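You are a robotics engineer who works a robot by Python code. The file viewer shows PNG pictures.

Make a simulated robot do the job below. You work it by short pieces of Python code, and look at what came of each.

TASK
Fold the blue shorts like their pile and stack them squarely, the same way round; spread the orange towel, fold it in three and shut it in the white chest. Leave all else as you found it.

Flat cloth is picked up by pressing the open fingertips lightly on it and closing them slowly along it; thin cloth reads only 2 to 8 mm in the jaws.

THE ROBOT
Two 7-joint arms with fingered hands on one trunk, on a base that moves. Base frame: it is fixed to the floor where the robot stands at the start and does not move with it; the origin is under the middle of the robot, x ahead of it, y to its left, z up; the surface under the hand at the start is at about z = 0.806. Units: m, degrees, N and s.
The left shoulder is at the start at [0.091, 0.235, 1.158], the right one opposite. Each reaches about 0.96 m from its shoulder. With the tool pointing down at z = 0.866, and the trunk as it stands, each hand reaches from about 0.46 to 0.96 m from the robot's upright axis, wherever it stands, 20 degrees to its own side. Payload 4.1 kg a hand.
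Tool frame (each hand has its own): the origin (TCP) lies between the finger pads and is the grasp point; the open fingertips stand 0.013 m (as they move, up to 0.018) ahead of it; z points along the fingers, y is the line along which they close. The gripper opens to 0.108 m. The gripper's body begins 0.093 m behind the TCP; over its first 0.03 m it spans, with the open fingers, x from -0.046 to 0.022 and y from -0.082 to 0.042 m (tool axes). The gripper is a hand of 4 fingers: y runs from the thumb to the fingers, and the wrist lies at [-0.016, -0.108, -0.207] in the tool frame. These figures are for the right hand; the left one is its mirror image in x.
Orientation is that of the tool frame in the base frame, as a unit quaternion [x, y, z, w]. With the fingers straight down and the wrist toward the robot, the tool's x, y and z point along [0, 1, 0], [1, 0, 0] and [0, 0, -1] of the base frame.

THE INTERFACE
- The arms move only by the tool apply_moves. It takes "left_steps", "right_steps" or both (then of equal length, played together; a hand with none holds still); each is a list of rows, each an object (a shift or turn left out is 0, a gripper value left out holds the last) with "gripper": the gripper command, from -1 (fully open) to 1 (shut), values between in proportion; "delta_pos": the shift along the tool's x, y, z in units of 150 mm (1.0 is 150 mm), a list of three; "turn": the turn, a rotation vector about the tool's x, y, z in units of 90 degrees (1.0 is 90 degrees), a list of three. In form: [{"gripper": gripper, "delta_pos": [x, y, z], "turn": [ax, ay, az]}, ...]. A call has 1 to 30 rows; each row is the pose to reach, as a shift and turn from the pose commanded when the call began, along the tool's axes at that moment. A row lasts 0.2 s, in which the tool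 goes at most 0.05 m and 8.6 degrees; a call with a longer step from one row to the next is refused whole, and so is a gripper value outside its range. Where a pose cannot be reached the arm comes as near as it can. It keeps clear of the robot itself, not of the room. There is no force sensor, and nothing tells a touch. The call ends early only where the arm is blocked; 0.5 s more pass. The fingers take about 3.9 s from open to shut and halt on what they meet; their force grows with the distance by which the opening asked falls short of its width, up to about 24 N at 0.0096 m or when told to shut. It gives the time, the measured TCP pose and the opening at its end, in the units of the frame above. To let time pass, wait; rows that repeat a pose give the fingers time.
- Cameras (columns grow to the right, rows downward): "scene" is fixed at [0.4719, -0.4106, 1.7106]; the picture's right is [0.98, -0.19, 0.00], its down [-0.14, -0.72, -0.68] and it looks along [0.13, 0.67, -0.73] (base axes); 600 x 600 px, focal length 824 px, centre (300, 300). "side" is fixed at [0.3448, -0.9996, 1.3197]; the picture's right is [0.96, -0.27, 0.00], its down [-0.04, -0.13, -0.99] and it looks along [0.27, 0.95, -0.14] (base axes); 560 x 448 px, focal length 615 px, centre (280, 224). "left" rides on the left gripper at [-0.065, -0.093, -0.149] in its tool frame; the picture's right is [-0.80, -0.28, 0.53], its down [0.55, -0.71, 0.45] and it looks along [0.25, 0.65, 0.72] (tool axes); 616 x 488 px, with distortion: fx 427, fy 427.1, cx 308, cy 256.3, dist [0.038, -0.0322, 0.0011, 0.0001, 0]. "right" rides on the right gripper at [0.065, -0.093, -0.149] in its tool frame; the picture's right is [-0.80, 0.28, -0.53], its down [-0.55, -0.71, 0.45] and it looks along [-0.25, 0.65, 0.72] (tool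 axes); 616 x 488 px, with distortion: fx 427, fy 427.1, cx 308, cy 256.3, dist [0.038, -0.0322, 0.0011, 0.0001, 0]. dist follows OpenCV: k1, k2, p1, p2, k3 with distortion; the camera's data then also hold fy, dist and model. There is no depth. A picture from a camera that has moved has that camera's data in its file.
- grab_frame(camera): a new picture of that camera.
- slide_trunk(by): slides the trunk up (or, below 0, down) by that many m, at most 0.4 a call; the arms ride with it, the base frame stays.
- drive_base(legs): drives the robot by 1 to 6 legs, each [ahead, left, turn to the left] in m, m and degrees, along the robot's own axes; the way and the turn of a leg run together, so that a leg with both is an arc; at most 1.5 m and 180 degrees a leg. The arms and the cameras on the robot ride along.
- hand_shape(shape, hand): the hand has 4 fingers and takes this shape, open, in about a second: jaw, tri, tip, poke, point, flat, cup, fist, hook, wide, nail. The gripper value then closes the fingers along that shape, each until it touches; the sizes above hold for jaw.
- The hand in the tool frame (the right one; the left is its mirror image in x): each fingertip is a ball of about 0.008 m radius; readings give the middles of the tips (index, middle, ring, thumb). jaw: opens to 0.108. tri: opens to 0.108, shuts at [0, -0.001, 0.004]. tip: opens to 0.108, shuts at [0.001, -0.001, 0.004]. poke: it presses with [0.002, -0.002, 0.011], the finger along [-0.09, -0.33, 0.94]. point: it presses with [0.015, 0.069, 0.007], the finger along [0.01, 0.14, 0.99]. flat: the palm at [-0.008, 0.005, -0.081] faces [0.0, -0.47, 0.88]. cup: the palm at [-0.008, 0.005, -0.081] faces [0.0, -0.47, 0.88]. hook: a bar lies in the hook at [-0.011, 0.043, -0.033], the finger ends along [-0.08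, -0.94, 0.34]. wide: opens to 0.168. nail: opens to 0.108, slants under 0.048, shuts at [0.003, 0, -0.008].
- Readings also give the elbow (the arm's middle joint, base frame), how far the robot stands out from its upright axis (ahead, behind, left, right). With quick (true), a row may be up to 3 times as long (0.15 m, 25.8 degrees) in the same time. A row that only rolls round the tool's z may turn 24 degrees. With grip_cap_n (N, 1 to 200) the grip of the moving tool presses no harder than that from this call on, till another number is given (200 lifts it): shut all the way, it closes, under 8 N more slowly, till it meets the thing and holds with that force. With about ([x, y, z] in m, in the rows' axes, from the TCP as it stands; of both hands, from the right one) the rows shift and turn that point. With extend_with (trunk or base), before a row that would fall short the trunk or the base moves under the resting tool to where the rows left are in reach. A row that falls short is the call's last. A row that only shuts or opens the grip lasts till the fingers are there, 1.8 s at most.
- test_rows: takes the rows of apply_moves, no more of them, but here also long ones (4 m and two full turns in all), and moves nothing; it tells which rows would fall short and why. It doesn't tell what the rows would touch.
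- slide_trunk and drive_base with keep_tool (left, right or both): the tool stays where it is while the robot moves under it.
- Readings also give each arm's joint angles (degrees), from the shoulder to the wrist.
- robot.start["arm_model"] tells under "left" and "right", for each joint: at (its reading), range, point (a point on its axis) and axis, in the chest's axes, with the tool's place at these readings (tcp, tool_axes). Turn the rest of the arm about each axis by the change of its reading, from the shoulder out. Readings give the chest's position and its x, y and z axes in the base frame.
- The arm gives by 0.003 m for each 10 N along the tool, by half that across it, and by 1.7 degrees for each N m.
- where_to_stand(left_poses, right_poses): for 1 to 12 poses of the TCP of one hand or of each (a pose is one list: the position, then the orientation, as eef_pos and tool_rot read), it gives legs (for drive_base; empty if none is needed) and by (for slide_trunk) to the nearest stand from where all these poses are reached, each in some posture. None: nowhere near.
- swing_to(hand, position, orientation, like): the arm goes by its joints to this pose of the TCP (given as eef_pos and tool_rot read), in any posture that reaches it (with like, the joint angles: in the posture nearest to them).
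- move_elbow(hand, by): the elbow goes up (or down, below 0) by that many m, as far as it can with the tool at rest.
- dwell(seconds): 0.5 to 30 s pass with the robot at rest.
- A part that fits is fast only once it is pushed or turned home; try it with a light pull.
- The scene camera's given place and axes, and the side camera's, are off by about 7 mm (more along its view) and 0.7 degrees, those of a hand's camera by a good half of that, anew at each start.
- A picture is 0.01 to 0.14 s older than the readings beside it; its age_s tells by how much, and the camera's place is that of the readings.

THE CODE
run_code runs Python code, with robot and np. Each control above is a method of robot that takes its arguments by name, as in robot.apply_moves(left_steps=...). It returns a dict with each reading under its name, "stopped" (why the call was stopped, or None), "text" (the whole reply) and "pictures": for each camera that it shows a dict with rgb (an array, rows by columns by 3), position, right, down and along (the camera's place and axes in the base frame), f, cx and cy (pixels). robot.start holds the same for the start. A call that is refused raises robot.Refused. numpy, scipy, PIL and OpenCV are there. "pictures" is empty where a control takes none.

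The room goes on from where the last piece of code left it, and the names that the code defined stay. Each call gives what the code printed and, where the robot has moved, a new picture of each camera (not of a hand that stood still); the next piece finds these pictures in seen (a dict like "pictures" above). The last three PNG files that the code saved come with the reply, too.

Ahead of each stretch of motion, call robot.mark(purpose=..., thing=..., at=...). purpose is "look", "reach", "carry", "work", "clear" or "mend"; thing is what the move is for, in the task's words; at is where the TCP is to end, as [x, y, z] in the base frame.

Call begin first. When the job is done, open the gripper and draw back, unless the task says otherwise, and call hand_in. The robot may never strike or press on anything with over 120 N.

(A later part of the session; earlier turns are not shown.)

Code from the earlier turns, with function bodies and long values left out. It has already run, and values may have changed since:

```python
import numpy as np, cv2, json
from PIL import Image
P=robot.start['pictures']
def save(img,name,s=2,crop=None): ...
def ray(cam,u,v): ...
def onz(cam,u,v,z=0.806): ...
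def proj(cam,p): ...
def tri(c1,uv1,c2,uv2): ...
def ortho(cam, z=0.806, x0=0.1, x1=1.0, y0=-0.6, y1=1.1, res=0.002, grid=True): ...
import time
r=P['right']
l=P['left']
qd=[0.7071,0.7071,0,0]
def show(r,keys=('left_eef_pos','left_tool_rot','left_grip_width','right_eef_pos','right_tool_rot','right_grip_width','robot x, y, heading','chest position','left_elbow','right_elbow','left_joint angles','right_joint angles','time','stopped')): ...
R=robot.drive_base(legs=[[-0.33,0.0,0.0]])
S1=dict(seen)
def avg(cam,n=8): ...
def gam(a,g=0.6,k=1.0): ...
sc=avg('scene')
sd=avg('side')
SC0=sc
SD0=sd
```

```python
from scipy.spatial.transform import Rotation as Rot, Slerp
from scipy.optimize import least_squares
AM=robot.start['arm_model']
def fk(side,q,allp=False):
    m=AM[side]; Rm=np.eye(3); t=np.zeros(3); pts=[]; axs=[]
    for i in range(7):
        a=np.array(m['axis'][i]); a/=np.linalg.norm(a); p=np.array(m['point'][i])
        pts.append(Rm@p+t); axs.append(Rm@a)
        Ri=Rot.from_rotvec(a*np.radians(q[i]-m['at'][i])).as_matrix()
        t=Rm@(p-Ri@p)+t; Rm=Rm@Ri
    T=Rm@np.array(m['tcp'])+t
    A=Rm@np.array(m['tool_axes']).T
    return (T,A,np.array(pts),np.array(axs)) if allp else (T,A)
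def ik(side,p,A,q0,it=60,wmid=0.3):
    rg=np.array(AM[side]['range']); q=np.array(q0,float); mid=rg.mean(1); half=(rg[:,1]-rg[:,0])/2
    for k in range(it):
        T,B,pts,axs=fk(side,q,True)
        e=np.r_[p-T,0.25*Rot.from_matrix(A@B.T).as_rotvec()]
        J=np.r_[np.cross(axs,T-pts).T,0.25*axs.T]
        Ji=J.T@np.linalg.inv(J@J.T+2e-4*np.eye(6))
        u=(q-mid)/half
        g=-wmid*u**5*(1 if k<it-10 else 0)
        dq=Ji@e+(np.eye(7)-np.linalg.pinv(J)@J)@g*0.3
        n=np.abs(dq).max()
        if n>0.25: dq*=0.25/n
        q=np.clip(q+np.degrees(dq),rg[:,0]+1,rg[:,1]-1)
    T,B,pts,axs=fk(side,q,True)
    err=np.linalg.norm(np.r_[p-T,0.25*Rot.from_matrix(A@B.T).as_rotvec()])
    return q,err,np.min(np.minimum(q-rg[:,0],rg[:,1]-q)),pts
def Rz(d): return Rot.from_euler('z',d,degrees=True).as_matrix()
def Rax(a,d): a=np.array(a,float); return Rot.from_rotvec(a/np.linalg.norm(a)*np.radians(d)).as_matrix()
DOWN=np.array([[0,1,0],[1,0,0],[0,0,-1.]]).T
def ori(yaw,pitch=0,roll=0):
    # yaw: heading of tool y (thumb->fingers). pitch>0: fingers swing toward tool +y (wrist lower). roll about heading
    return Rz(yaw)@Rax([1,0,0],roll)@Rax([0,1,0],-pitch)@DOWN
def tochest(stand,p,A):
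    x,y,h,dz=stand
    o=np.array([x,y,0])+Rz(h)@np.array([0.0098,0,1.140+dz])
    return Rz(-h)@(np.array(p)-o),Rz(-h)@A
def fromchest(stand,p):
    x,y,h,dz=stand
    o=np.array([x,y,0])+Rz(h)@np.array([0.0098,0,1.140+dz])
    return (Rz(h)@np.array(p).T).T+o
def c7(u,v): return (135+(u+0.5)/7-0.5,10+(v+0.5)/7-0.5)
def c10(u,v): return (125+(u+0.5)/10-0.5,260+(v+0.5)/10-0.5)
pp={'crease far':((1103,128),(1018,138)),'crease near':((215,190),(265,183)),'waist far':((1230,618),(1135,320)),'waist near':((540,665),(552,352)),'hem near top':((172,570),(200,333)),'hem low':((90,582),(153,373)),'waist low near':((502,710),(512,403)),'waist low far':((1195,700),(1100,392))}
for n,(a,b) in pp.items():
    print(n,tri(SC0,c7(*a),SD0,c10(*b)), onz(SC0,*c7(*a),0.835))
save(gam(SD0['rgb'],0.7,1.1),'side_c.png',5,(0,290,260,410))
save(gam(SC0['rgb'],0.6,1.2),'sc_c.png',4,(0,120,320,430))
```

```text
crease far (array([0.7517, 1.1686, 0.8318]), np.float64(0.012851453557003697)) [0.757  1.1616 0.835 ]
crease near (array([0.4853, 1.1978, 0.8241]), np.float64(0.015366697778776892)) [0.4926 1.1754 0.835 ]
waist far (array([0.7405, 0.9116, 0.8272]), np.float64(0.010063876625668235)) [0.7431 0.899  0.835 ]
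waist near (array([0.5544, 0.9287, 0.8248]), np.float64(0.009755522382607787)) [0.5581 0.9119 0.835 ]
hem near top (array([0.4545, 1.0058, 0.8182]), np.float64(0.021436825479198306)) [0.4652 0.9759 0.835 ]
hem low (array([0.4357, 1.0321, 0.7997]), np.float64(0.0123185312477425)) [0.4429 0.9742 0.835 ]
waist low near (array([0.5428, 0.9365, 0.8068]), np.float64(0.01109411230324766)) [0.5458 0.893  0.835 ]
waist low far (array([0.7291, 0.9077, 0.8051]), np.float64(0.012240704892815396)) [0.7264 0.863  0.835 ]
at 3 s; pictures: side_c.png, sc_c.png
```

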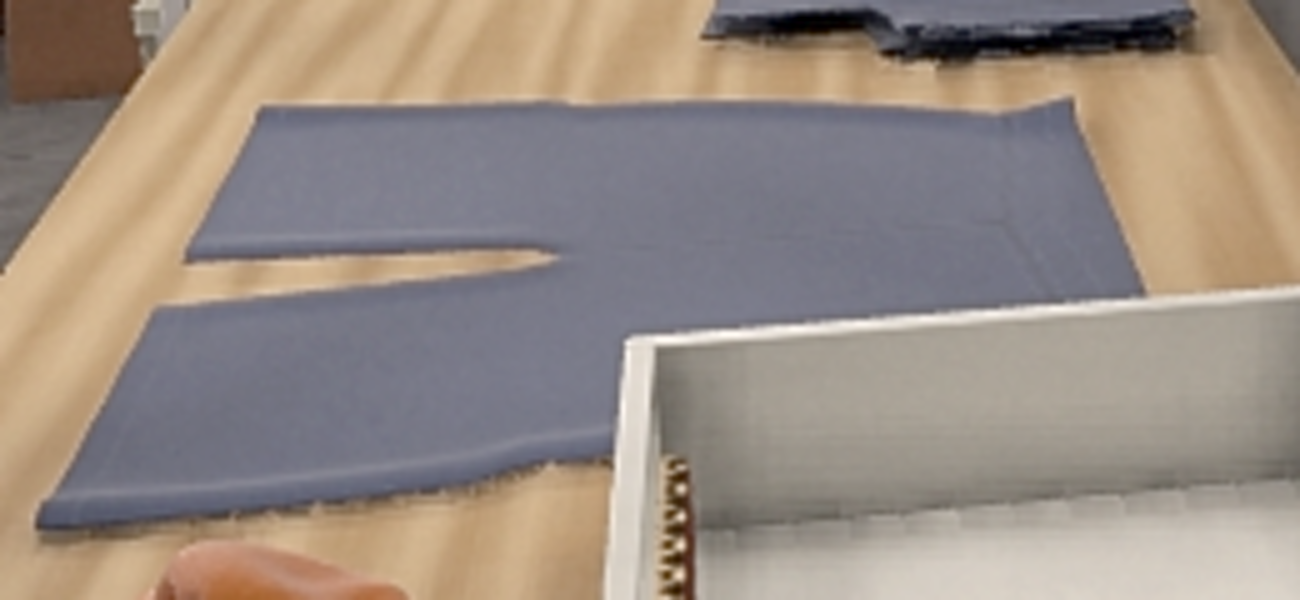

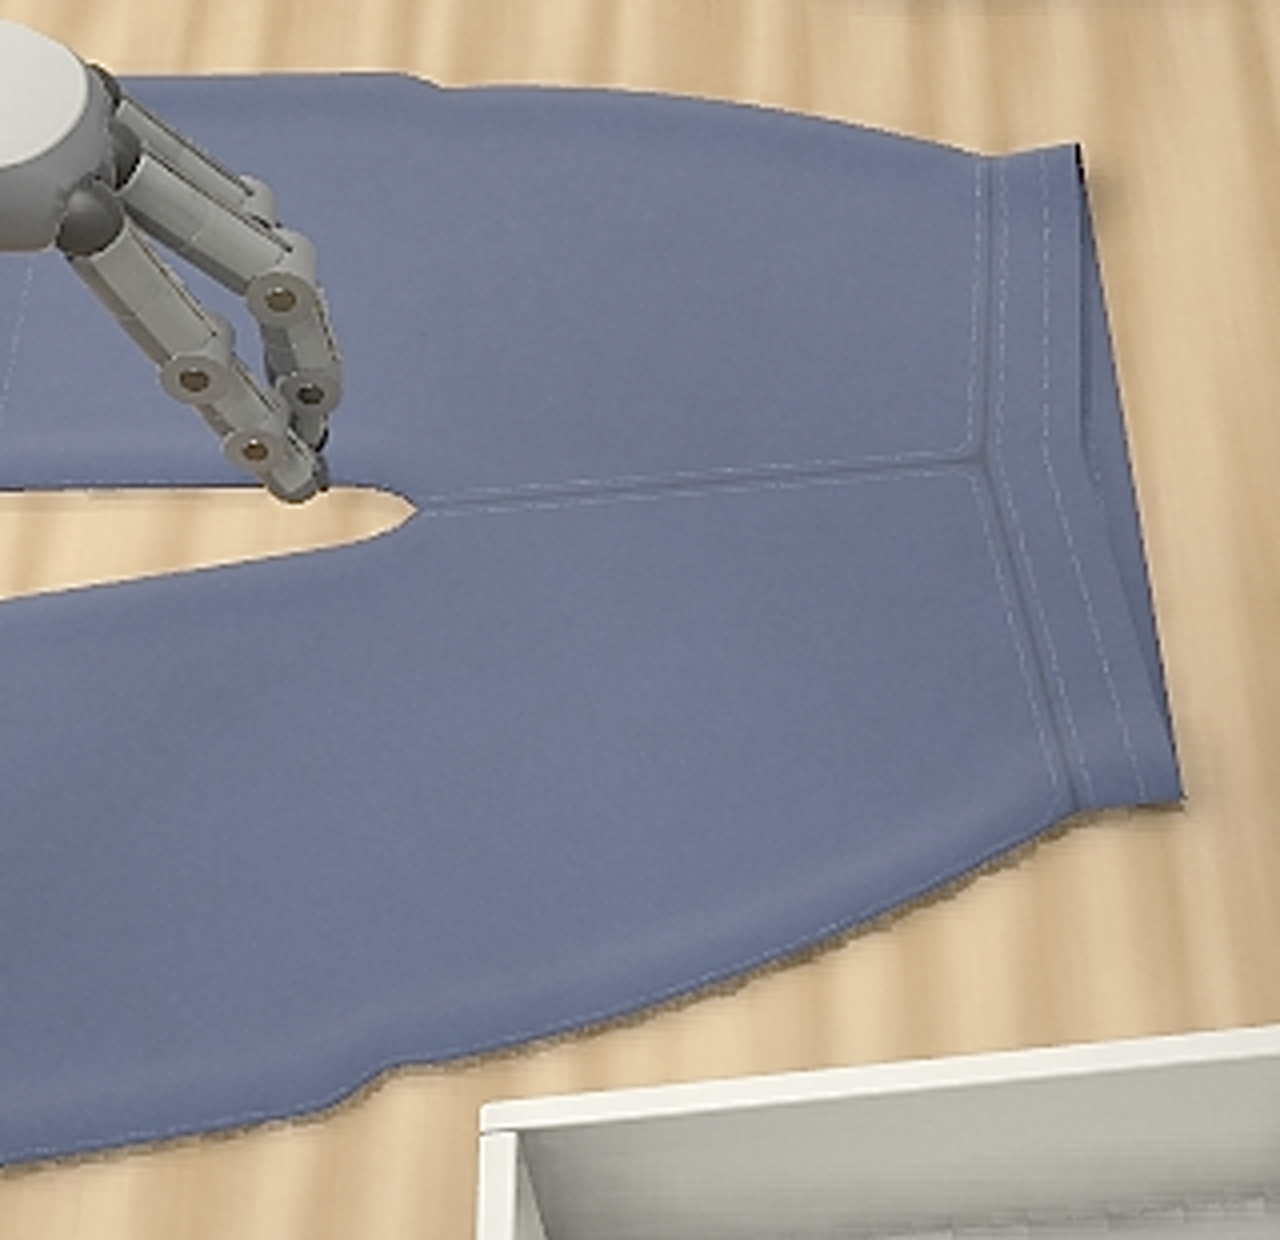

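```python
def montage(items,name,half=14,s=8,cols=6,g=0.7):
    tiles=[]
    for lab,img,(u,v) in items:
        M=np.array([[1/s,0,u-half+0.5/s],[0,1/s,v-half+0.5/s]])
        t=cv2.warpAffine(gam(img,g),M,(2*half*s,2*half*s),flags=cv2.INTER_CUBIC|cv2.WARP_INVERSE_MAP).copy()
        c=half*s
        for d in range(-10,11,5):
            for e in range(-10,11,5):
                if d or e: cv2.circle(t,(c+d*s,c+e*s),1,(0,255,255),-1)
        cv2.drawMarker(t,(c,c),(255,0,0),cv2.MARKER_CROSS,10,1)
        cv2.putText(t,'%s %.1f,%.1f'%(lab,u,v),(2,12),0,0.42,(0,255,0),1)
        cv2.rectangle(t,(0,0),(2*c-1,2*c-1),(0,0,0),1)
        tiles.append(t)
    while len(tiles)%cols: tiles.append(np.zeros_like(tiles[0]))
    Image.fromarray(np.vstack([np.hstack(tiles[i:i+cols]) for i in range(0,len(tiles),cols)])).save(name)
FR={'sc0':P['scene'],'sd0':P['side'],'l0':P['left'],'r0':P['right'],'sc1':SC0,'sd1':SD0,'l1':S1['left'],'r1':S1['right']}
RD={'0':robot.start,'1':R}
obs=[('sc1','cNL',(120.5,396)),('sd1','cNL',(125,358)),('l1','cNL',(450,366)),
('sc1','cFL',(351,373.5)),('sd1','cFL',(270,347.5)),('l1','cFL',(362,179)),('l0','cFL',(489,396)),
('sd1','cFR',(319.5,432.5)),('r1','cFR',(243,163)),('r0','cFR',(103,361)),
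('sc1','lidL',(420,180)),('sd1','lidL',(294.5,201)),('l0','lidL',(274,137)),
('sc1','lidR',(547,536)),('sd1','lidR',(358,226)),('r0','lidR',(295,106)),
('sc1','wR',(295.5,319.5)),('l1','wR',(302,289)),('sc1','wL',(269.5,155.5)),('sd1','wL',(214,309.5)),('l1','wL',(127,389)),
('sc1','crotch',(104,247.5)),('sd1','crotch',(111,341)),('sc1','tFL',(313.5,15.5)),('sd1','tFL',(238.5,274.5)),
('r1','tFR',(255,174)),('r0','tFR',(154,321)),('l1','lidBL',(358,176)),('l0','lidBL',(485,389)),('sc1','lidBL',(355,369))]
montage([(f+' '+n,FR[f]['rgb'],uv) for f,n,uv in obs],'m1.png')
def tips(rd,side):
    A=Rot.from_quat(rd[side+'_tool_rot']).as_matrix()
    return np.array(rd[side+'_eef_pos'])+np.array(rd[side+'_fingertips'])@A.T
it=[]
for f,k,side in [('sc0','0','left'),('sd0','0','right'),('sc1','1','left'),('sd1','1','right'),('sd1','1','left'),('l1','1','left'),('r1','1','right')]:
    uv,_=proj(FR[f],tips(RD[k],side))
    for i in range(4):
        h,w=FR[f]['rgb'].shape[:2]
        if 0<uv[i,0]<w and 0<uv[i,1]<h: it.append((f+side[0]+str(i),FR[f]['rgb'],uv[i]))
montage(it,'m2.png',half=20,s=6,cols=6,g=0.5)
```

```text
at 3 s; pictures: m1.png, m2.png
```

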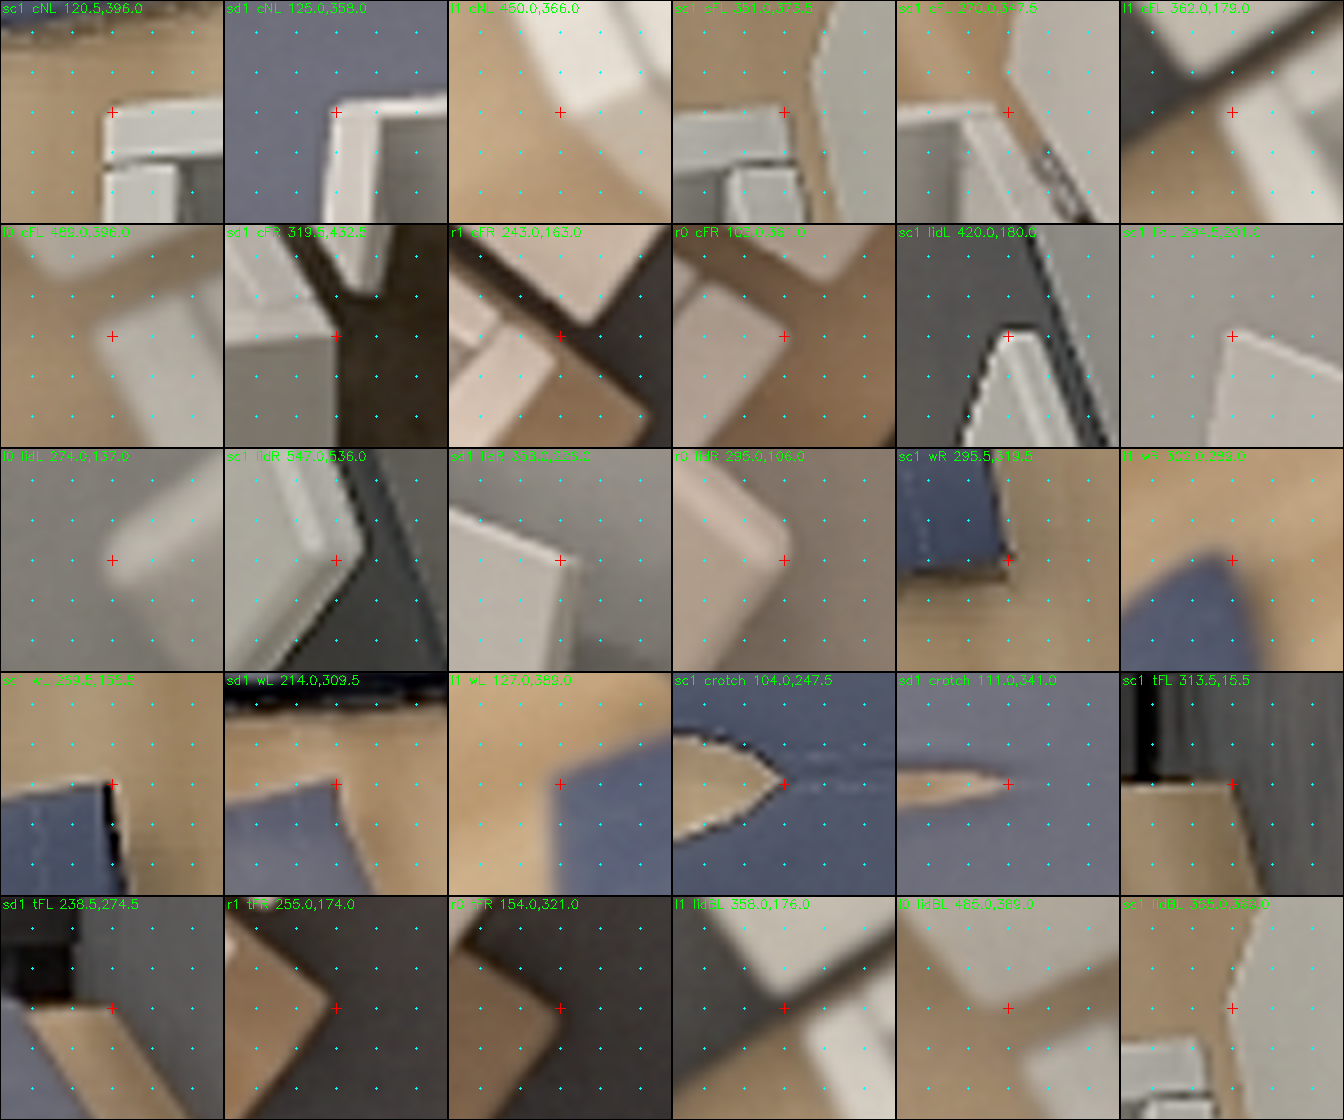

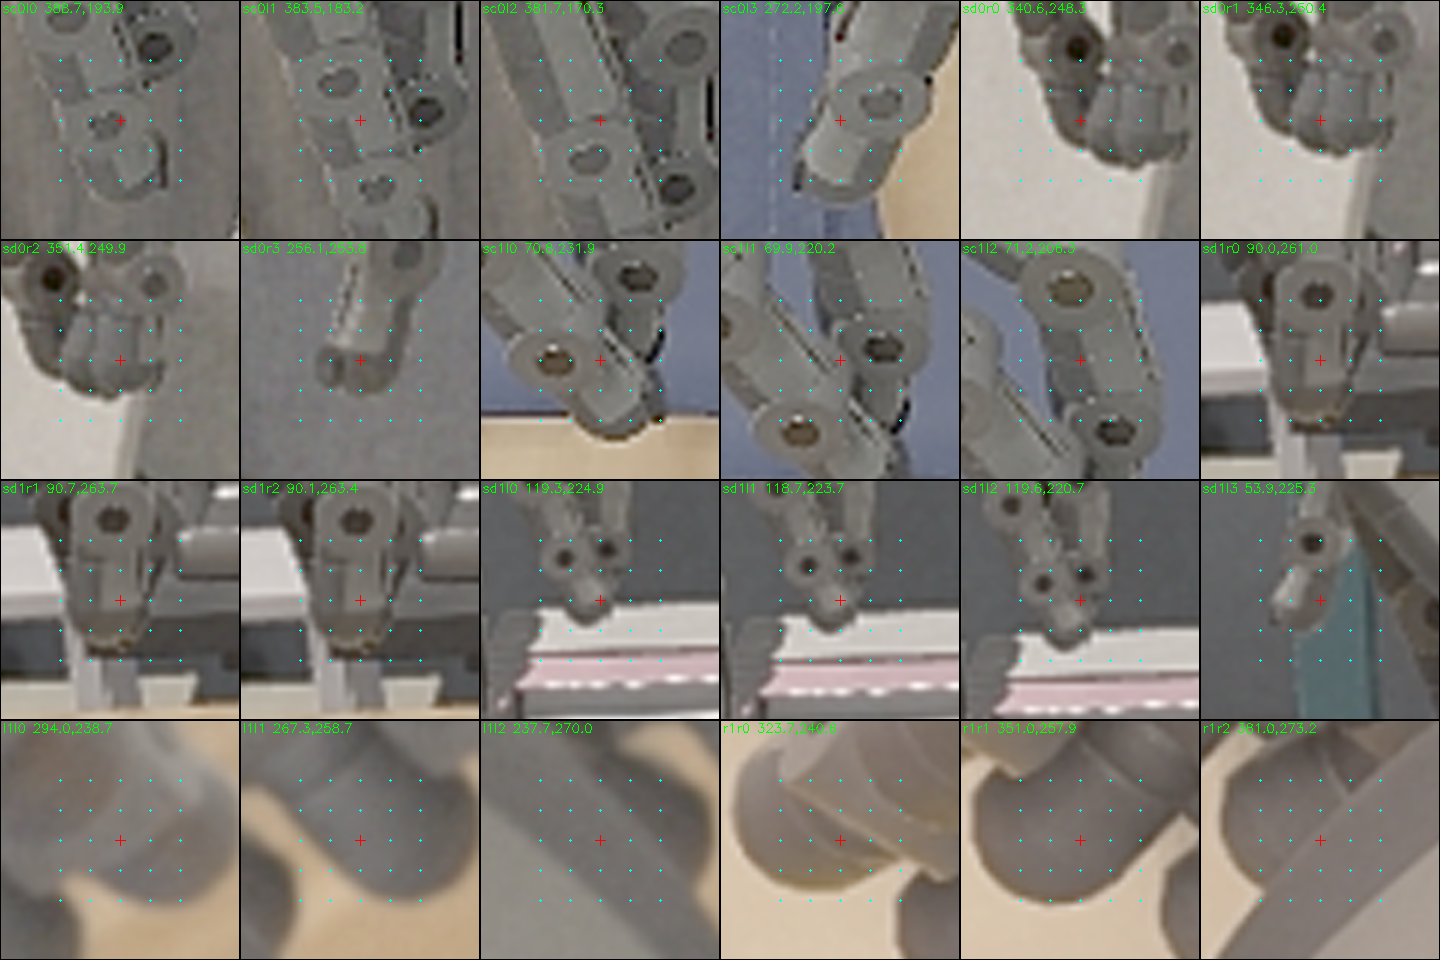

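```python
CN={'sc':'scene','sd':'side','l':'left','r':'right'}
def camname(f): return CN[''.join(ch for ch in f if ch.isalpha())]
CORR={c:np.zeros(6) for c in CN.values()}
def corr(cam,name,x=None):
    x=CORR[name] if x is None else x
    B=np.stack([cam['right'],cam['down'],cam['along']],1)
    B2=B@Rot.from_rotvec(x[3:]).as_matrix()
    c=dict(cam); c['position']=np.array(cam['position'])+B@x[:3]; c['right'],c['down'],c['along']=B2.T
    return c
OBS=[('sc1','cNL',(119.6,395.2),.6),('sd1','cNL',(124.5,357.2),.6),('l1','cNL',(451,366.8),.8),
('sc1','cFL',(351,372.8),.6),('sd1','cFL',(268.5,346.5),.6),('l1','cFL',(360.5,179),.8),('l0','cFL',(486.5,396),.8),
('sd1','cFR',(319.8,432.2),.6),('r1','cFR',(242.7,166),.8),('r0','cFR',(103.3,360.7),.8),
('sc1','lidL',(423.5,179.3),1),('sd1','lidL',(296,200.3),1),('l0','lidL',(273,135.5),2),
('sc1','lidR',(550.5,535),1),('sd1','lidR',(360.3,225.8),1),('r0','lidR',(296,103.5),2),
('sc1','wR',(295.3,319.7),.7),('l1','wR',(300.7,287.5),1),('sc1','wL',(269.5,155.3),.7),('sd1','wL',(214,309.2),.6),('l1','wL',(126,388.3),1),
('sc1','crotch',(104,247.3),.7),('sd1','crotch',(111.5,340.8),.8),('sc1','tFL',(313.5,15.2),.6),('sd1','tFL',(238.3,274.2),.6),
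('r1','tFR',(254.5,173),1),('r0','tFR',(154,321),1),('l1','lidBL',(357.5,175.3),1),('l0','lidBL',(483,389.5),1),('sc1','lidBL',(354.6,369),1)]
KOBS=[('sc0',tips(RD['0'],'left')[0],(389.3,200),1),('sc0',tips(RD['0'],'left')[3],(272.5,204.2),1),('sc1',tips(RD['1'],'left')[0],(73.3,237.9),1),
('sd0',tips(RD['0'],'right')[3],(257.6,253.4),1),('sd1',tips(RD['1'],'left')[0],(117.1,224.9),.8),('sd1',tips(RD['1'],'left')[3],(50.4,226.5),1),('sd1',tips(RD['1'],'right')[1],(88.7,265.2),1.2),
('l1',tips(RD['1'],'left')[0],(299.5,235.2),1.5),('l1',tips(RD['1'],'left')[1],(273.3,255.2),1.5),('r1',tips(RD['1'],'right')[0],(320.5,234.3),1.5),('r1',tips(RD['1'],'right')[1],(347.6,254.1),1.5)]
ZP={'tFL':(0.806,0.002),'tFR':(0.806,0.002),'wR':(0.810,0.004),'wL':(0.810,0.004),'crotch':(0.810,0.004)}
def BA(verbose=True):
    names=sorted({o[1] for o in OBS}); cams=list(CORR)
    x0=[CORR[c] for c in cams]
    for n in names:
        oo=[o for o in OBS if o[1]==n]
        x0.append(onz(FR[oo[0][0]],*oo[0][2],ZP[n][0]) if n in ZP else tri(FR[oo[0][0]],oo[0][2],FR[oo[1][0]],oo[1][2])[0])
    x0=np.concatenate(x0)
    def res(x):
        cx={c:x[6*i:6*i+6] for i,c in enumerate(cams)}; pt={n:x[24+3*i:27+3*i] for i,n in enumerate(names)}
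        cc={f:corr(FR[f],camname(f),cx[camname(f)]) for f in FR}
        r=[]
        for f,n,uv,s in OBS: r+=list((proj(cc[f],pt[n])[0][0]-uv)/s)
        for f,p,uv,s in KOBS: r+=list((proj(cc[f],p)[0][0]-uv)/s)
        for n,(z,s) in ZP.items():
            if n in pt: r.append((pt[n][2]-z)/s)
        for c in cams:
            k=1 if c in('scene','side') else 0.55
            r+=list(cx[c]/(k*np.array([.005,.005,.009,.008,.008,.008])))
        return np.array(r)
    s=least_squares(res,x0,loss='soft_l1',f_scale=1.5)
    for i,c in enumerate(cams): CORR[c]=s.x[6*i:6*i+6]
    PT={n:s.x[24+3*i:27+3*i] for i,n in enumerate(names)}
    if verbose:
        r=res(s.x); print('rms',np.sqrt(np.mean(r**2)))
        for i,o in enumerate(OBS+KOBS):
            if np.abs(r[2*i:2*i+2]).max()>1.5: print('  big',o[0],o[1],r[2*i:2*i+2]*o[3])
        for c in cams: print(c,CORR[c][:3],np.degrees(CORR[c][3:]))
        for n in names: print(n,PT[n])
    return PT
PT=BA()
sc=corr(SC0,'scene');sd=corr(SD0,'side')
for n,(a,b) in pp.items():
    print(n,tri(sc,c7(*a),sd,c10(*b)))
def c5(u,v): return ((u+0.5)/5-0.5,290+(v+0.5)/5-0.5)
for n,uv in {'hem R out':(37,522),'hem R in':(156,310),'hem L in':(186,260),'hem L out':(262,107),'slit R':(545,458),'crotch':(560,257)}.items(): print(n,onz(sd,*c5(*uv),0.809))
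for uv in [(0,345),(16,320),(41,286)]: print('table edge',onz(sd,*uv))
Image.fromarray(gam(np.where(ortho(sc,0.81,0.0,0.85,0.2,1.35,0.001,False).sum(2,keepdims=True)>0,ortho(sc,0.81,0.0,0.85,0.2,1.35,0.001),ortho(sd,0.81,0.0,0.85,0.2,1.35,0.001)),0.7)).save('o_scene.png')
```

```text
rms 0.5464854381825155
  big r1 tFR [ 0.3524 -1.5466]
scene [ 0.0043 -0.0046 -0.0042] [ 0.0848 -0.3489 -0.052 ]
side [-0.0057  0.0017  0.0119] [0.0424 0.3076 0.4181]
left [-0.0014  0.0026  0.0013] [ 0.2997 -0.4526 -0.0793]
right [0.0014 0.0029 0.003 ] [ 0.1264  0.1164 -0.1303]
cFL [0.6571 0.2189 0.8831]
cFR [ 0.6324 -0.1738  0.885 ]
cNL [0.3648 0.2364 0.8853]
crotch [0.3405 0.6001 0.8062]
lidBL [0.6614 0.2187 0.8887]
lidL [0.7181 0.2141 1.1908]
lidR [ 0.6925 -0.1782  1.1927]
tFL [0.8192 1.2795 0.8051]
tFR [ 0.7262 -0.1967  0.8048]
wL [0.6392 0.7799 0.8136]
wR [0.6152 0.3903 0.8057]
crease far (array([0.7553, 1.1901, 0.8294]), np.float64(0.00046058924164450146))
crease near (array([0.4863, 1.2094, 0.8269]), np.float64(0.00021084726329623213))
waist far (array([0.7435, 0.9295, 0.8248]), np.float64(4.808403495291188e-05))
waist near (array([0.5554, 0.9409, 0.8258]), np.float64(0.0017894153559128044))
hem near top (array([0.4552, 1.0164, 0.8207]), np.float64(0.008368474536928927))
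hem low (array([0.4362, 1.0406, 0.8033]), np.float64(0.0011086545324737469))
waist low near (array([0.5437, 0.9482, 0.8081]), np.float64(0.0005526344041767981))
waist low far (array([0.7318, 0.9251, 0.8027]), np.float64(0.002178870528616705))
hem R out [0.1335 0.3044 0.809 ]
hem R in [0.1517 0.5602 0.809 ]
hem L in [0.1581 0.6358 0.809 ]
hem L out [0.173  0.9251 0.809 ]
slit R [0.3316 0.3137 0.809 ]
crotch [0.3412 0.5847 0.809 ]
table edge [0.0703 0.6445 0.806 ]
table edge [0.0799 0.8675 0.806 ]
table edge [0.1092 1.2895 0.806 ]
at 3 s; pictures: o_scene.png
```

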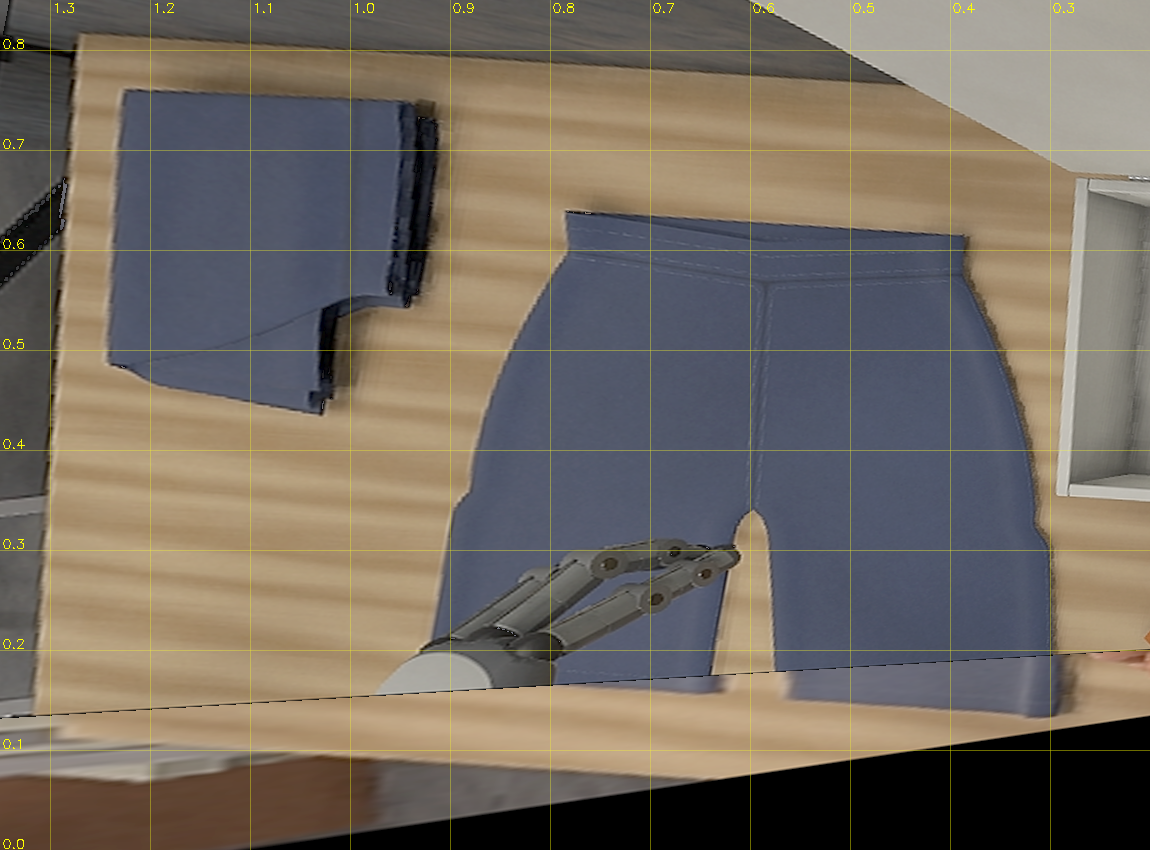

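```python
import itertools
Q0={'left':np.array(AM['left']['at']),'right':np.array(AM['right']['at'])}
for s in Q0:
    T,A,pts,axs=fk(s,Q0[s],True)
    print(s,'upper',np.linalg.norm(pts[3]-pts[1]),'fore',np.linalg.norm(pts[5]-pts[3]),'J6 in tool',A.T@(pts[5]-T),'J7',A.T@(pts[6]-T))
# shorts frame: origin waist centre, e1 toward the waist, e2 to the left
th=-3.2; E=Rz(th); O=np.array([0.627,0.585,0])
def sh(a,b,z): return O+E@np.array([a,b,0])+[0,0,z]
def fold1_path(a,w,n=7,hmax=0.75):
    out=[]
    for t in np.linspace(-1,1,n):
        out.append(sh(a,t*w,0.82+min(w*(1-abs(t)),hmax*w)))
    return out
def segd(a,b,c,d):
    s=np.linspace(0,1,7)[:,None]
    return np.linalg.norm((a+(b-a)*s)[:,None]-(c+(d-c)*s)[None],axis=2).min()
def chain(pts,T): return [pts[1],pts[3],pts[5],T]
def evalpath(stand,poses):
    q={s:Q0[s].copy() for s in poses}; worst=0; marg=999; dmin=9; qs=[]
    n=len(next(iter(poses.values())))
    for i in range(n):
        ch={}
        for s in poses:
            p,A=tochest(stand,*poses[s][i])
            q[s],e,m,pts=ik(s,p,A,q[s],it=45 if i==0 else 22)
            worst=max(worst,e); marg=min(marg,m); ch[s]=chain(pts,p)
        qs.append({s:q[s].round() for s in q})
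        if worst>0.02: return worst,marg,dmin,qs
        if len(ch)==2: dmin=min(dmin,min(segd(ch['left'][i],ch['left'][i+1],ch['right'][j],ch['right'][j+1]) for i in range(3) for j in range(3)))
    return worst,marg,dmin,qs
W=fold1_path(-0.025,0.18,5);H=fold1_path(-0.45,0.29,5)
res=[]
t0=time.time()
for far,yl,yr,hs in [('left',-93,87,(-15,-30,-45)),('left',-93,-93,(-30,-45,-60)),('right',-93,87,(15,30,45)),('right',87,87,(30,45,60))]:
    def mk(P_,y): return [(p,ori(y,np.sign(-y)*pt)) for p,pt in zip(P_,[0,0,5,15,25])]
    poses={'left':mk(W if far=='left' else H,yl),'right':mk(H if far=='left' else W,yr)}
    for h in hs:
        for x in (-0.15,-0.25):
            for y in np.arange(0.35,0.9,0.1):
                st=(x,y,h,0.0)
                ok=all(np.linalg.norm(tochest(st,p+A@[0,-0.14,-0.25],A)[0]-np.array(AM[s]['point'][1]))<0.73 for s in poses for p,A in poses[s])
                if not ok: continue
                w,m,d,qs=evalpath(st,poses)
                res.append((far,yl,yr,h,x,round(y,2),round(w,4),round(m),round(d,2)))
for r_ in res: print(r_)
print(time.time()-t0)
```

```text
left upper 0.3841542658880674 fore 0.34367317323294233 J6 in tool [ 0.0162 -0.1082 -0.2069] J7 [ 0.0163 -0.0751 -0.163 ]
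right upper 0.38418373208661505 fore 0.3320113702872237 J6 in tool [-0.0162 -0.1083 -0.2069] J7 [-0.0162 -0.0752 -0.163 ]
('left', -93, 87, -15, -0.15, np.float64(0.55), np.float64(0.2392), 1, 9)
('left', -93, 87, -15, -0.15, np.float64(0.65), np.float64(0.3144), 1, 9)
('left', -93, 87, -15, -0.15, np.float64(0.75), np.float64(0.3819), 1, 9)
('left', -93, 87, -30, -0.15, np.float64(0.55), np.float64(0.2608), 1, 9)
('left', -93, 87, -30, -0.15, np.float64(0.65), np.float64(0.3274), 1, 9)
('left', -93, 87, -30, -0.15, np.float64(0.75), np.float64(0.3936), 1, 9)
('left', -93, 87, -30, -0.15, np.float64(0.85), np.float64(0.4689), 1, 9)
('left', -93, 87, -30, -0.25, np.float64(0.65), np.float64(0.3596), 1, 9)
('left', -93, 87, -45, -0.15, np.float64(0.55), np.float64(0.2956), 1, 9)
('left', -93, 87, -45, -0.15, np.float64(0.65), np.float64(0.3572), 1, 9)
('left', -93, 87, -45, -0.15, np.float64(0.75), np.float64(0.425), 1, 9)
('left', -93, 87, -45, -0.15, np.float64(0.85), np.float64(0.5152), 1, 9)
('left', -93, 87, -45, -0.25, np.float64(0.65), np.float64(0.4052), 1, 9)
('left', -93, 87, -45, -0.25, np.float64(0.75), np.float64(0.4907), 1, 9)
('left', -93, -93, -30, -0.15, np.float64(0.85), np.float64(0.0294), 17, 9)
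('left', -93, -93, -45, -0.15, np.float64(0.85), np.float64(0.2353), 1, np.float64(0.08))
('left', -93, -93, -60, -0.15, np.float64(0.85), np.float64(0.2669), 1, np.float64(0.04))
('right', -93, 87, 15, -0.15, np.float64(0.55), np.float64(0.3795), 1, 9)
('right', -93, 87, 15, -0.15, np.float64(0.65), np.float64(0.442), 1, 9)
('right', -93, 87, 15, -0.15, np.float64(0.75), np.float64(0.548), 1, 9)
('right', -93, 87, 15, -0.15, np.float64(0.85), np.float64(0.5594), 1, 9)
('right', -93, 87, 30, -0.15, np.float64(0.45), np.float64(0.311), 1, 9)
('right', -93, 87, 30, -0.15, np.float64(0.55), np.float64(0.3583), 1, 9)
('right', -93, 87, 30, -0.15, np.float64(0.65), np.float64(0.4192), 1, 9)
('right', -93, 87, 30, -0.15, np.float64(0.75), np.float64(0.5226), 1, 9)
('right', -93, 87, 30, -0.25, np.float64(0.65), np.float64(0.5152), 1, 9)
('right', -93, 87, 30, -0.25, np.float64(0.75), np.float64(0.5413), 1, 9)
('right', -93, 87, 45, -0.15, np.float64(0.45), np.float64(0.3102), 1, 9)
('right', -93, 87, 45, -0.15, np.float64(0.55), np.float64(0.4732), 1, 9)
('right', -93, 87, 45, -0.15, np.float64(0.65), np.float64(0.5802), 1, 9)
('right', -93, 87, 45, -0.15, np.float64(0.75), np.float64(0.6338), 1, 9)
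('right', -93, 87, 45, -0.25, np.float64(0.55), np.float64(0.4812), 1, 9)
('right', -93, 87, 45, -0.25, np.float64(0.65), np.float64(0.5793), 1, 9)
('right', 87, 87, 30, -0.15, np.float64(0.45), np.float64(0.311), 1, 9)
('right', 87, 87, 30, -0.15, np.float64(0.55), np.float64(0.3583), 1, 9)
('right', 87, 87, 45, -0.15, np.float64(0.35), np.float64(0.266), 1, 9)
('right', 87, 87, 45, -0.15, np.float64(0.45), np.float64(0.3102), 1, 9)
('right', 87, 87, 45, -0.15, np.float64(0.55), np.float64(0.4732), 1, 9)
('right', 87, 87, 60, -0.15, np.float64(0.35), np.float64(0.5108), 1, 9)
('right', 87, 87, 60, -0.15, np.float64(0.45), np.float64(0.3424), 1, 9)
1.4123470783233643
at 3 s; pictures: none, as the robot has not moved
```

```python
def ikb(side,p,A,q0,wreg=1e-3,wlim=0.02):
    rg=np.array(AM[side]['range']); q0=np.clip(np.array(q0,float),rg[:,0]+1.1,rg[:,1]-1.1); mid=rg.mean(1); half=(rg[:,1]-rg[:,0])/2
    cache={}
    def f(q):
        T,B,pts,axs=fk(side,q,True); u=(q-mid)/half
        cache['J']=np.r_[-np.cross(axs,T-pts).T*np.pi/180,-0.25*axs.T*np.pi/180,np.eye(7)*wreg*np.pi/180,np.diag(wlim*0.1*6*u**5/half)]
        return np.r_[p-T,0.25*Rot.from_matrix(A@B.T).as_rotvec(),wreg*np.radians(q-q0),wlim*0.1*u**6]
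    s=least_squares(f,q0,jac=lambda q:(f(q),cache['J'])[1],bounds=(rg[:,0]+1,rg[:,1]-1),x_scale=57,max_nfev=60,xtol=1e-5,ftol=1e-6)
    q=s.x; T,B,pts,axs=fk(side,q,True)
    return q,np.linalg.norm(s.fun[:6]),np.min(np.minimum(q-rg[:,0],rg[:,1]-q)),pts
CUR={}
def sync(r):
    global LAST
    LAST=r
    for s in ('left','right'):
        CUR[s]=[np.array(r[s+'_eef_pos']),Rot.from_quat(r[s+'_tool_rot']).as_matrix()]
sync(R)
GR={'left':-1.0,'right':-1.0}
def row(side,p,A,g=None):
    p0,A0=CUR[side]
    d={'delta_pos':list(map(float,A0.T@(np.array(p)-p0)/0.15)),'turn':list(map(float,Rot.from_matrix(A0.T@A).as_rotvec()/(np.pi/2)))}
    if g is not None: d['gripper']=float(np.clip(g,-1,1))
    return d
st0=(-0.3292,-0.0017,0.3,0)
for side,sg in (('left',1),('right',-1)):
  for yaw in (-90,-45,0,45,90):
    p=np.array([-0.33+0.55,sg*0.15,0.82]);A=ori(yaw)
    q,e,m,pts=ikb(side,*tochest(st0,p,A),Q0[side])
    t=robot.test_rows(**{side+'_steps':[row(side,p,A)]})
    print(side,yaw,q.round(),round(e,4),fromchest(st0,pts[3]).round(2),'|',t['text'].replace('\n',' ; ')[:400])
print(t.keys())
```

```text
left -90 [ 40.  50. -40. 116.  86. -73. -31.] 0.0 [-0.01  0.49  0.98] | every row is in reach ; left fingertips at the last pose, as now bent (base frame): [[0.209, 0.089, 0.817], [0.228, 0.089, 0.817], [0.246, 0.088, 0.821], [0.226, 0.211, 0.819]]
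left -45 [ 38.  56. -52. 129.  47. -63.  30.] 0.0 [-0.04  0.52  0.99] | every row is in reach ; left fingertips at the last pose, as now bent (base frame): [[0.255, 0.101, 0.817], [0.269, 0.114, 0.817], [0.282, 0.126, 0.821], [0.18, 0.198, 0.819]]
left 0 [ 44.  50. -64. 132.  24. -90.  83.] 0.0 [0.   0.48 0.98] | every row is in reach ; left fingertips at the last pose, as now bent (base frame): [[0.279, 0.141, 0.817], [0.279, 0.16, 0.817], [0.28, 0.178, 0.821], [0.157, 0.157, 0.819]]
left 45 [  75.   46.  -95.  129.   49. -103.  147.] 0.0 [0.1  0.41 1.12] | every row is in reach ; left fingertips at the last pose, as now bent (base frame): [[0.268, 0.187, 0.817], [0.255, 0.2, 0.817], [0.243, 0.214, 0.821], [0.17, 0.112, 0.819]]
left 90 [  73.   40.  -82.  112.   76. -114.  171.] 0.0352 [0.12 0.38 1.1 ] | every row is in reach ; left fingertips at the last pose, as now bent (base frame): [[0.228, 0.211, 0.817], [0.209, 0.211, 0.817], [0.191, 0.212, 0.821], [0.211, 0.089, 0.819]]
right -90 [  90.   36. -100.   92.  -96.   99.  -17.] 0.0 [ 0.14 -0.33  1.18] | every row is in reach ; right fingertips at the last pose, as now bent (base frame): [[0.228, -0.211, 0.817], [0.209, -0.212, 0.817], [0.191, -0.212, 0.821], [0.212, -0.089, 0.819]]
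right -45 [  81.   45.  -88.  111. -125.   98.  -50.] 0.0 [ 0.12 -0.39  1.15] | every row is in reach ; right fingertips at the last pose, as now bent (base frame): [[0.268, -0.186, 0.817], [0.256, -0.201, 0.817], [0.243, -0.213, 0.821], [0.171, -0.111, 0.819]]
right 0 [  57.   56.  -61.  121. -139.   82. -104.] 0.0 [ 0.04 -0.49  1.06] | every row is in reach ; right fingertips at the last pose, as now bent (base frame): [[0.28, -0.141, 0.817], [0.281, -0.16, 0.817], [0.281, -0.178, 0.821], [0.158, -0.157, 0.819]]
right 45 [  69.   66.  -83.  111. -111.   37. -156.] 0.0 [ 0.03 -0.52  1.15] | every row is in reach ; right fingertips at the last pose, as now bent (base frame): [[0.256, -0.1, 0.817], [0.27, -0.113, 0.817], [0.283, -0.126, 0.821], [0.181, -0.198, 0.819]]
right 90 [ 114.   42. -143.   99. -154.  -27. -117.] 0.0 [ 0.1  -0.33  1.33] | right hand would fall short: row 1 (row 1: joint 7 at its end (1 is at the shoulder); short by 0.193 m and 48.0 degrees; another posture of the arm reaches the last pose; with extend_with the robot looks for a place from which the rows are in reach) ; right fingertips at the last pose, as now bent (base frame): [[0.21, -0.089, 0.817], [0.229, -0.088, 0.817], [0.247, -0.088, 0.821], [0.226, -0.211,
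dict_keys(['stopped', 'text', 'right hand would fall short', 'right fingertips at the last pose, as now bent (base frame)', 'pictures'])
at 3 s; pictures: scene, side
```

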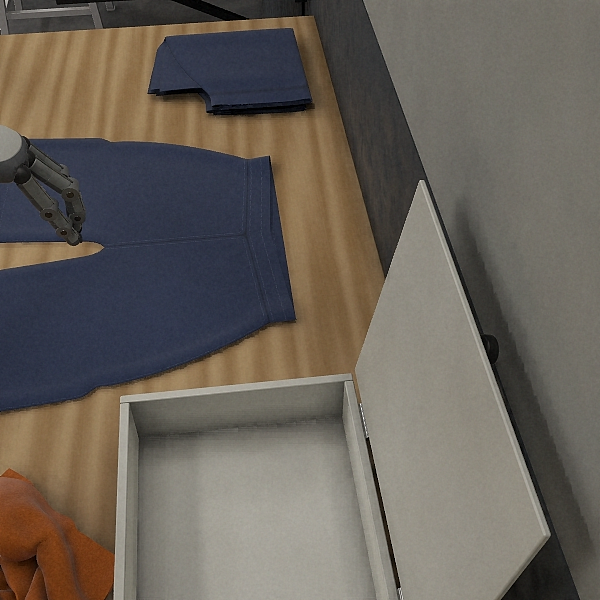

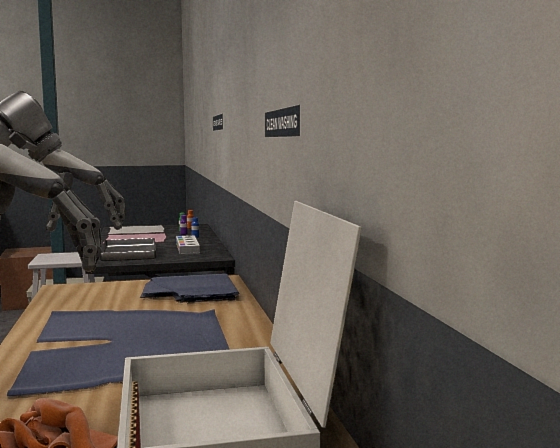

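```python
def stand_now():
    x,y,h=LAST['robot x, y, heading']; return (x,y,h,LAST['chest position'][2]-1.143)
def remap(st,p,A):
    pc,Ac=tochest(st,p,A); s0=stand_now()
    return fromchest(s0,pc),Rz(s0[2])@Ac
def trows(lst):
    # lst of (stand, {side:(p,A)})
    kw={}
    for s in lst[0][1]:
        kw[s+'_steps']=[row(s,*remap(st,*d[s])) for st,d in lst]
    t=robot.test_rows(**kw)
    return ' ; '.join(l for l in t['text'].split('\n') if 'fingertips' not in l)[:420]
YW=-93.2
def f1(t,z,pt): # t from -1 (grasp) to 1 (laid)
    return {'left':(sh(-0.028,t*0.165,z),ori(YW,pt)),'right':(sh(-0.447,t*0.28,z+(z-0.82)*0.4),ori(YW,pt))}
for h in (-20,-30,-40):
  for x in (-0.22,-0.28):
    for ya,yb in ((0.6,1.05),(0.7,1.15),(0.8,1.2)):
        a=(x,ya,h,0);b=(x,yb,h,0)
        lst=[(a,f1(-1,0.92,0)),(a,f1(-1,0.82,0)),(a,f1(-0.6,0.92,0)),(b,f1(0.6,0.92,20)),(b,f1(1,0.83,30))]
        o=[]
        for k in (1,4):
            for s in ('left','right'):
                q,e,m,pts=ikb(s,*tochest(lst[k][0],*lst[k][1][s]),Q0[s]); o.append((round(e,3),int(m),int(q[3])))
        print(h,x,ya,yb,[(float(a),b,c) for a,b,c in o],trows(lst)[:200])
```

```text
-20 -0.22 0.6 1.05 [(0.0, 33, 35), (0.0, 16, 111), (0.032, 18, 20), (0.0, 11, 82)] left hand would fall short: row 4, 5 (row 4: the arm is stretched; short by 0.138 m and 12.0 degrees; no clear posture reaches the last pose from here; it does with the base 0.1 m ahead and 0.0 to the
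-20 -0.22 0.7 1.15 [(0.026, 19, 21), (0.0, 15, 114), (0.067, 18, 20), (0.0, 12, 93)] left hand would fall short: row 1, 2, 3, 4, 5 (row 1: the arm is stretched; short by 0.027 m and 5.0 degrees; no clear posture reaches the last pose from here; it does with the base 0.2 m ahead and 0.
-20 -0.22 0.8 1.2 [(0.066, 18, 20), (0.0, 15, 112), (0.088, 18, 20), (0.0, 12, 96)] left hand would fall short: row 1, 2, 3, 4, 5 (row 1: the arm is stretched; short by 0.083 m and 12.0 degrees; no clear posture reaches the last pose from here; it does with the base 0.2 m ahead and 0
-20 -0.28 0.6 1.05 [(0.037, 18, 20), (0.0, 16, 100), (0.074, 18, 20), (0.0, 9, 70)] left hand would fall short: row 1, 2, 3, 4, 5 (row 1: the arm is stretched; short by 0.038 m and 8.0 degrees; no clear posture reaches the last pose from here; it does with the base 0.2 m ahead and 0.
-20 -0.28 0.7 1.15 [(0.066, 18, 20), (0.0, 16, 103), (0.107, 18, 20), (0.0, 11, 81)] left hand would fall short: row 1, 2, 3, 4, 5 (row 1: the arm is stretched; short by 0.078 m and 13.0 degrees; no clear posture reaches the last pose from here; it does with the base 0.2 m ahead and 0
-20 -0.28 0.8 1.2 [(0.104, 18, 20), (0.0, 16, 101), (0.128, 18, 20), (0.0, 11, 85)] left hand would fall short: row 1, 2, 3, 4, 5 (row 1: the arm is stretched; short by 0.13 m and 20.0 degrees; no clear posture reaches the last pose from here; it does with the base 0.2 m ahead and 0.
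-30 -0.22 0.6 1.05 [(0.0, 43, 60), (0.0, 17, 103), (0.003, 19, 21), (0.0, 7, 74)] left hand would fall short: row 4, 5 (row 4: the arm is stretched; short by 0.035 m and 3.0 degrees; the last pose is in reach with the trunk moved by -0.05 m; with extend_with the robot looks for a p
-30 -0.22 0.7 1.15 [(0.0, 32, 34), (0.0, 16, 106), (0.035, 18, 20), (0.0, 11, 84)] left hand would fall short: row 4, 5 (row 4: the arm is stretched; short by 0.145 m and 12.0 degrees; no clear posture reaches the last pose from here; it does with the base 0.1 m ahead and 0.0 to the
-30 -0.22 0.8 1.2 [(0.034, 19, 21), (0.0, 16, 104), (0.054, 18, 20), (0.0, 12, 88)] left hand would fall short: row 1, 2, 3, 4, 5 (row 1: the arm is stretched; short by 0.036 m and 6.0 degrees; no clear posture reaches the last pose from here; it does with the base 0.1 m ahead and 0.
-30 -0.28 0.6 1.05 [(0.008, 19, 21), (0.0, 17, 92), (0.044, 18, 20), (0.0, 5, 60)] left hand would fall short: row 2, 3, 4, 5 (row 2: the arm is stretched; short by 0.09 m and 0.0 degrees; no clear posture reaches the last pose from here; it does with the base 0.1 m ahead and 0.0 to
-30 -0.28 0.7 1.15 [(0.035, 18, 20), (0.0, 16, 94), (0.075, 18, 20), (0.0, 10, 72)] left hand would fall short: row 1, 2, 3, 4, 5 (row 1: the arm is stretched; short by 0.037 m and 6.0 degrees; no clear posture reaches the last pose from here; it does with the base 0.2 m ahead and 0.
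-30 -0.28 0.8 1.2 [(0.072, 18, 20), (0.0, 17, 92), (0.094, 18, 20), (0.0, 11, 75)] left hand would fall short: row 1, 2, 3, 4, 5 (row 1: the arm is stretched; short by 0.084 m and 13.0 degrees; no clear posture reaches the last pose from here; it does with the base 0.2 m ahead and 0
-40 -0.22 0.6 1.05 [(0.0, 44, 74), (0.0, 17, 95), (0.0, 51, 53), (0.001, 1, 66)] right hand would fall short: row 5 (row 5: the arm would meet the robot's body; short by 0.054 m and 4.0 degrees; no clear posture reaches the last pose from here; it does with the base 0.0 m ahead an
-40 -0.22 0.7 1.15 [(0.0, 47, 59), (0.0, 17, 97), (0.006, 19, 21), (0.0, 10, 76)] left hand would fall short: row 4, 5 (row 4: the arm is stretched; short by 0.056 m and 4.0 degrees; the last pose is in reach with the trunk moved by -0.05 m; with extend_with the robot looks for a p
-40 -0.22 0.8 1.2 [(0.004, 19, 21), (0.0, 17, 95), (0.024, 18, 20), (0.0, 11, 80)] left hand would fall short: row 2, 4, 5 (row 2: the arm is stretched; short by 0.034 m and 0.0 degrees; no clear posture reaches the last pose from here; it does with the base 0.1 m ahead and 0.0 to t
-40 -0.28 0.6 1.05 [(0.0, 41, 48), (0.0, 17, 83), (0.018, 18, 20), (0.014, 1, 55)] left hand would fall short: row 4, 5 (row 4: the arm is stretched; short by 0.083 m and 6.0 degrees; the last pose is in reach with the trunk moved by -0.2 m; with extend_with the robot looks for a pl
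-40 -0.28 0.7 1.15 [(0.008, 19, 21), (0.0, 17, 84), (0.046, 18, 20), (0.0, 8, 62)] left hand would fall short: row 2, 3, 4, 5 (row 2: the arm is stretched; short by 0.088 m and 0.0 degrees; no clear posture reaches the last pose from here; it does with the base 0.1 m ahead and 0.0 t
-40 -0.28 0.8 1.2 [(0.042, 18, 20), (0.0, 18, 82), (0.063, 18, 20), (0.0, 10, 66)] left hand would fall short: row 1, 2, 3, 4, 5 (row 1: the arm is stretched; short by 0.046 m and 7.0 degrees; no clear posture reaches the last pose from here; it does with the base 0.2 m ahead and 0.
at 3 s; pictures: scene, side
```

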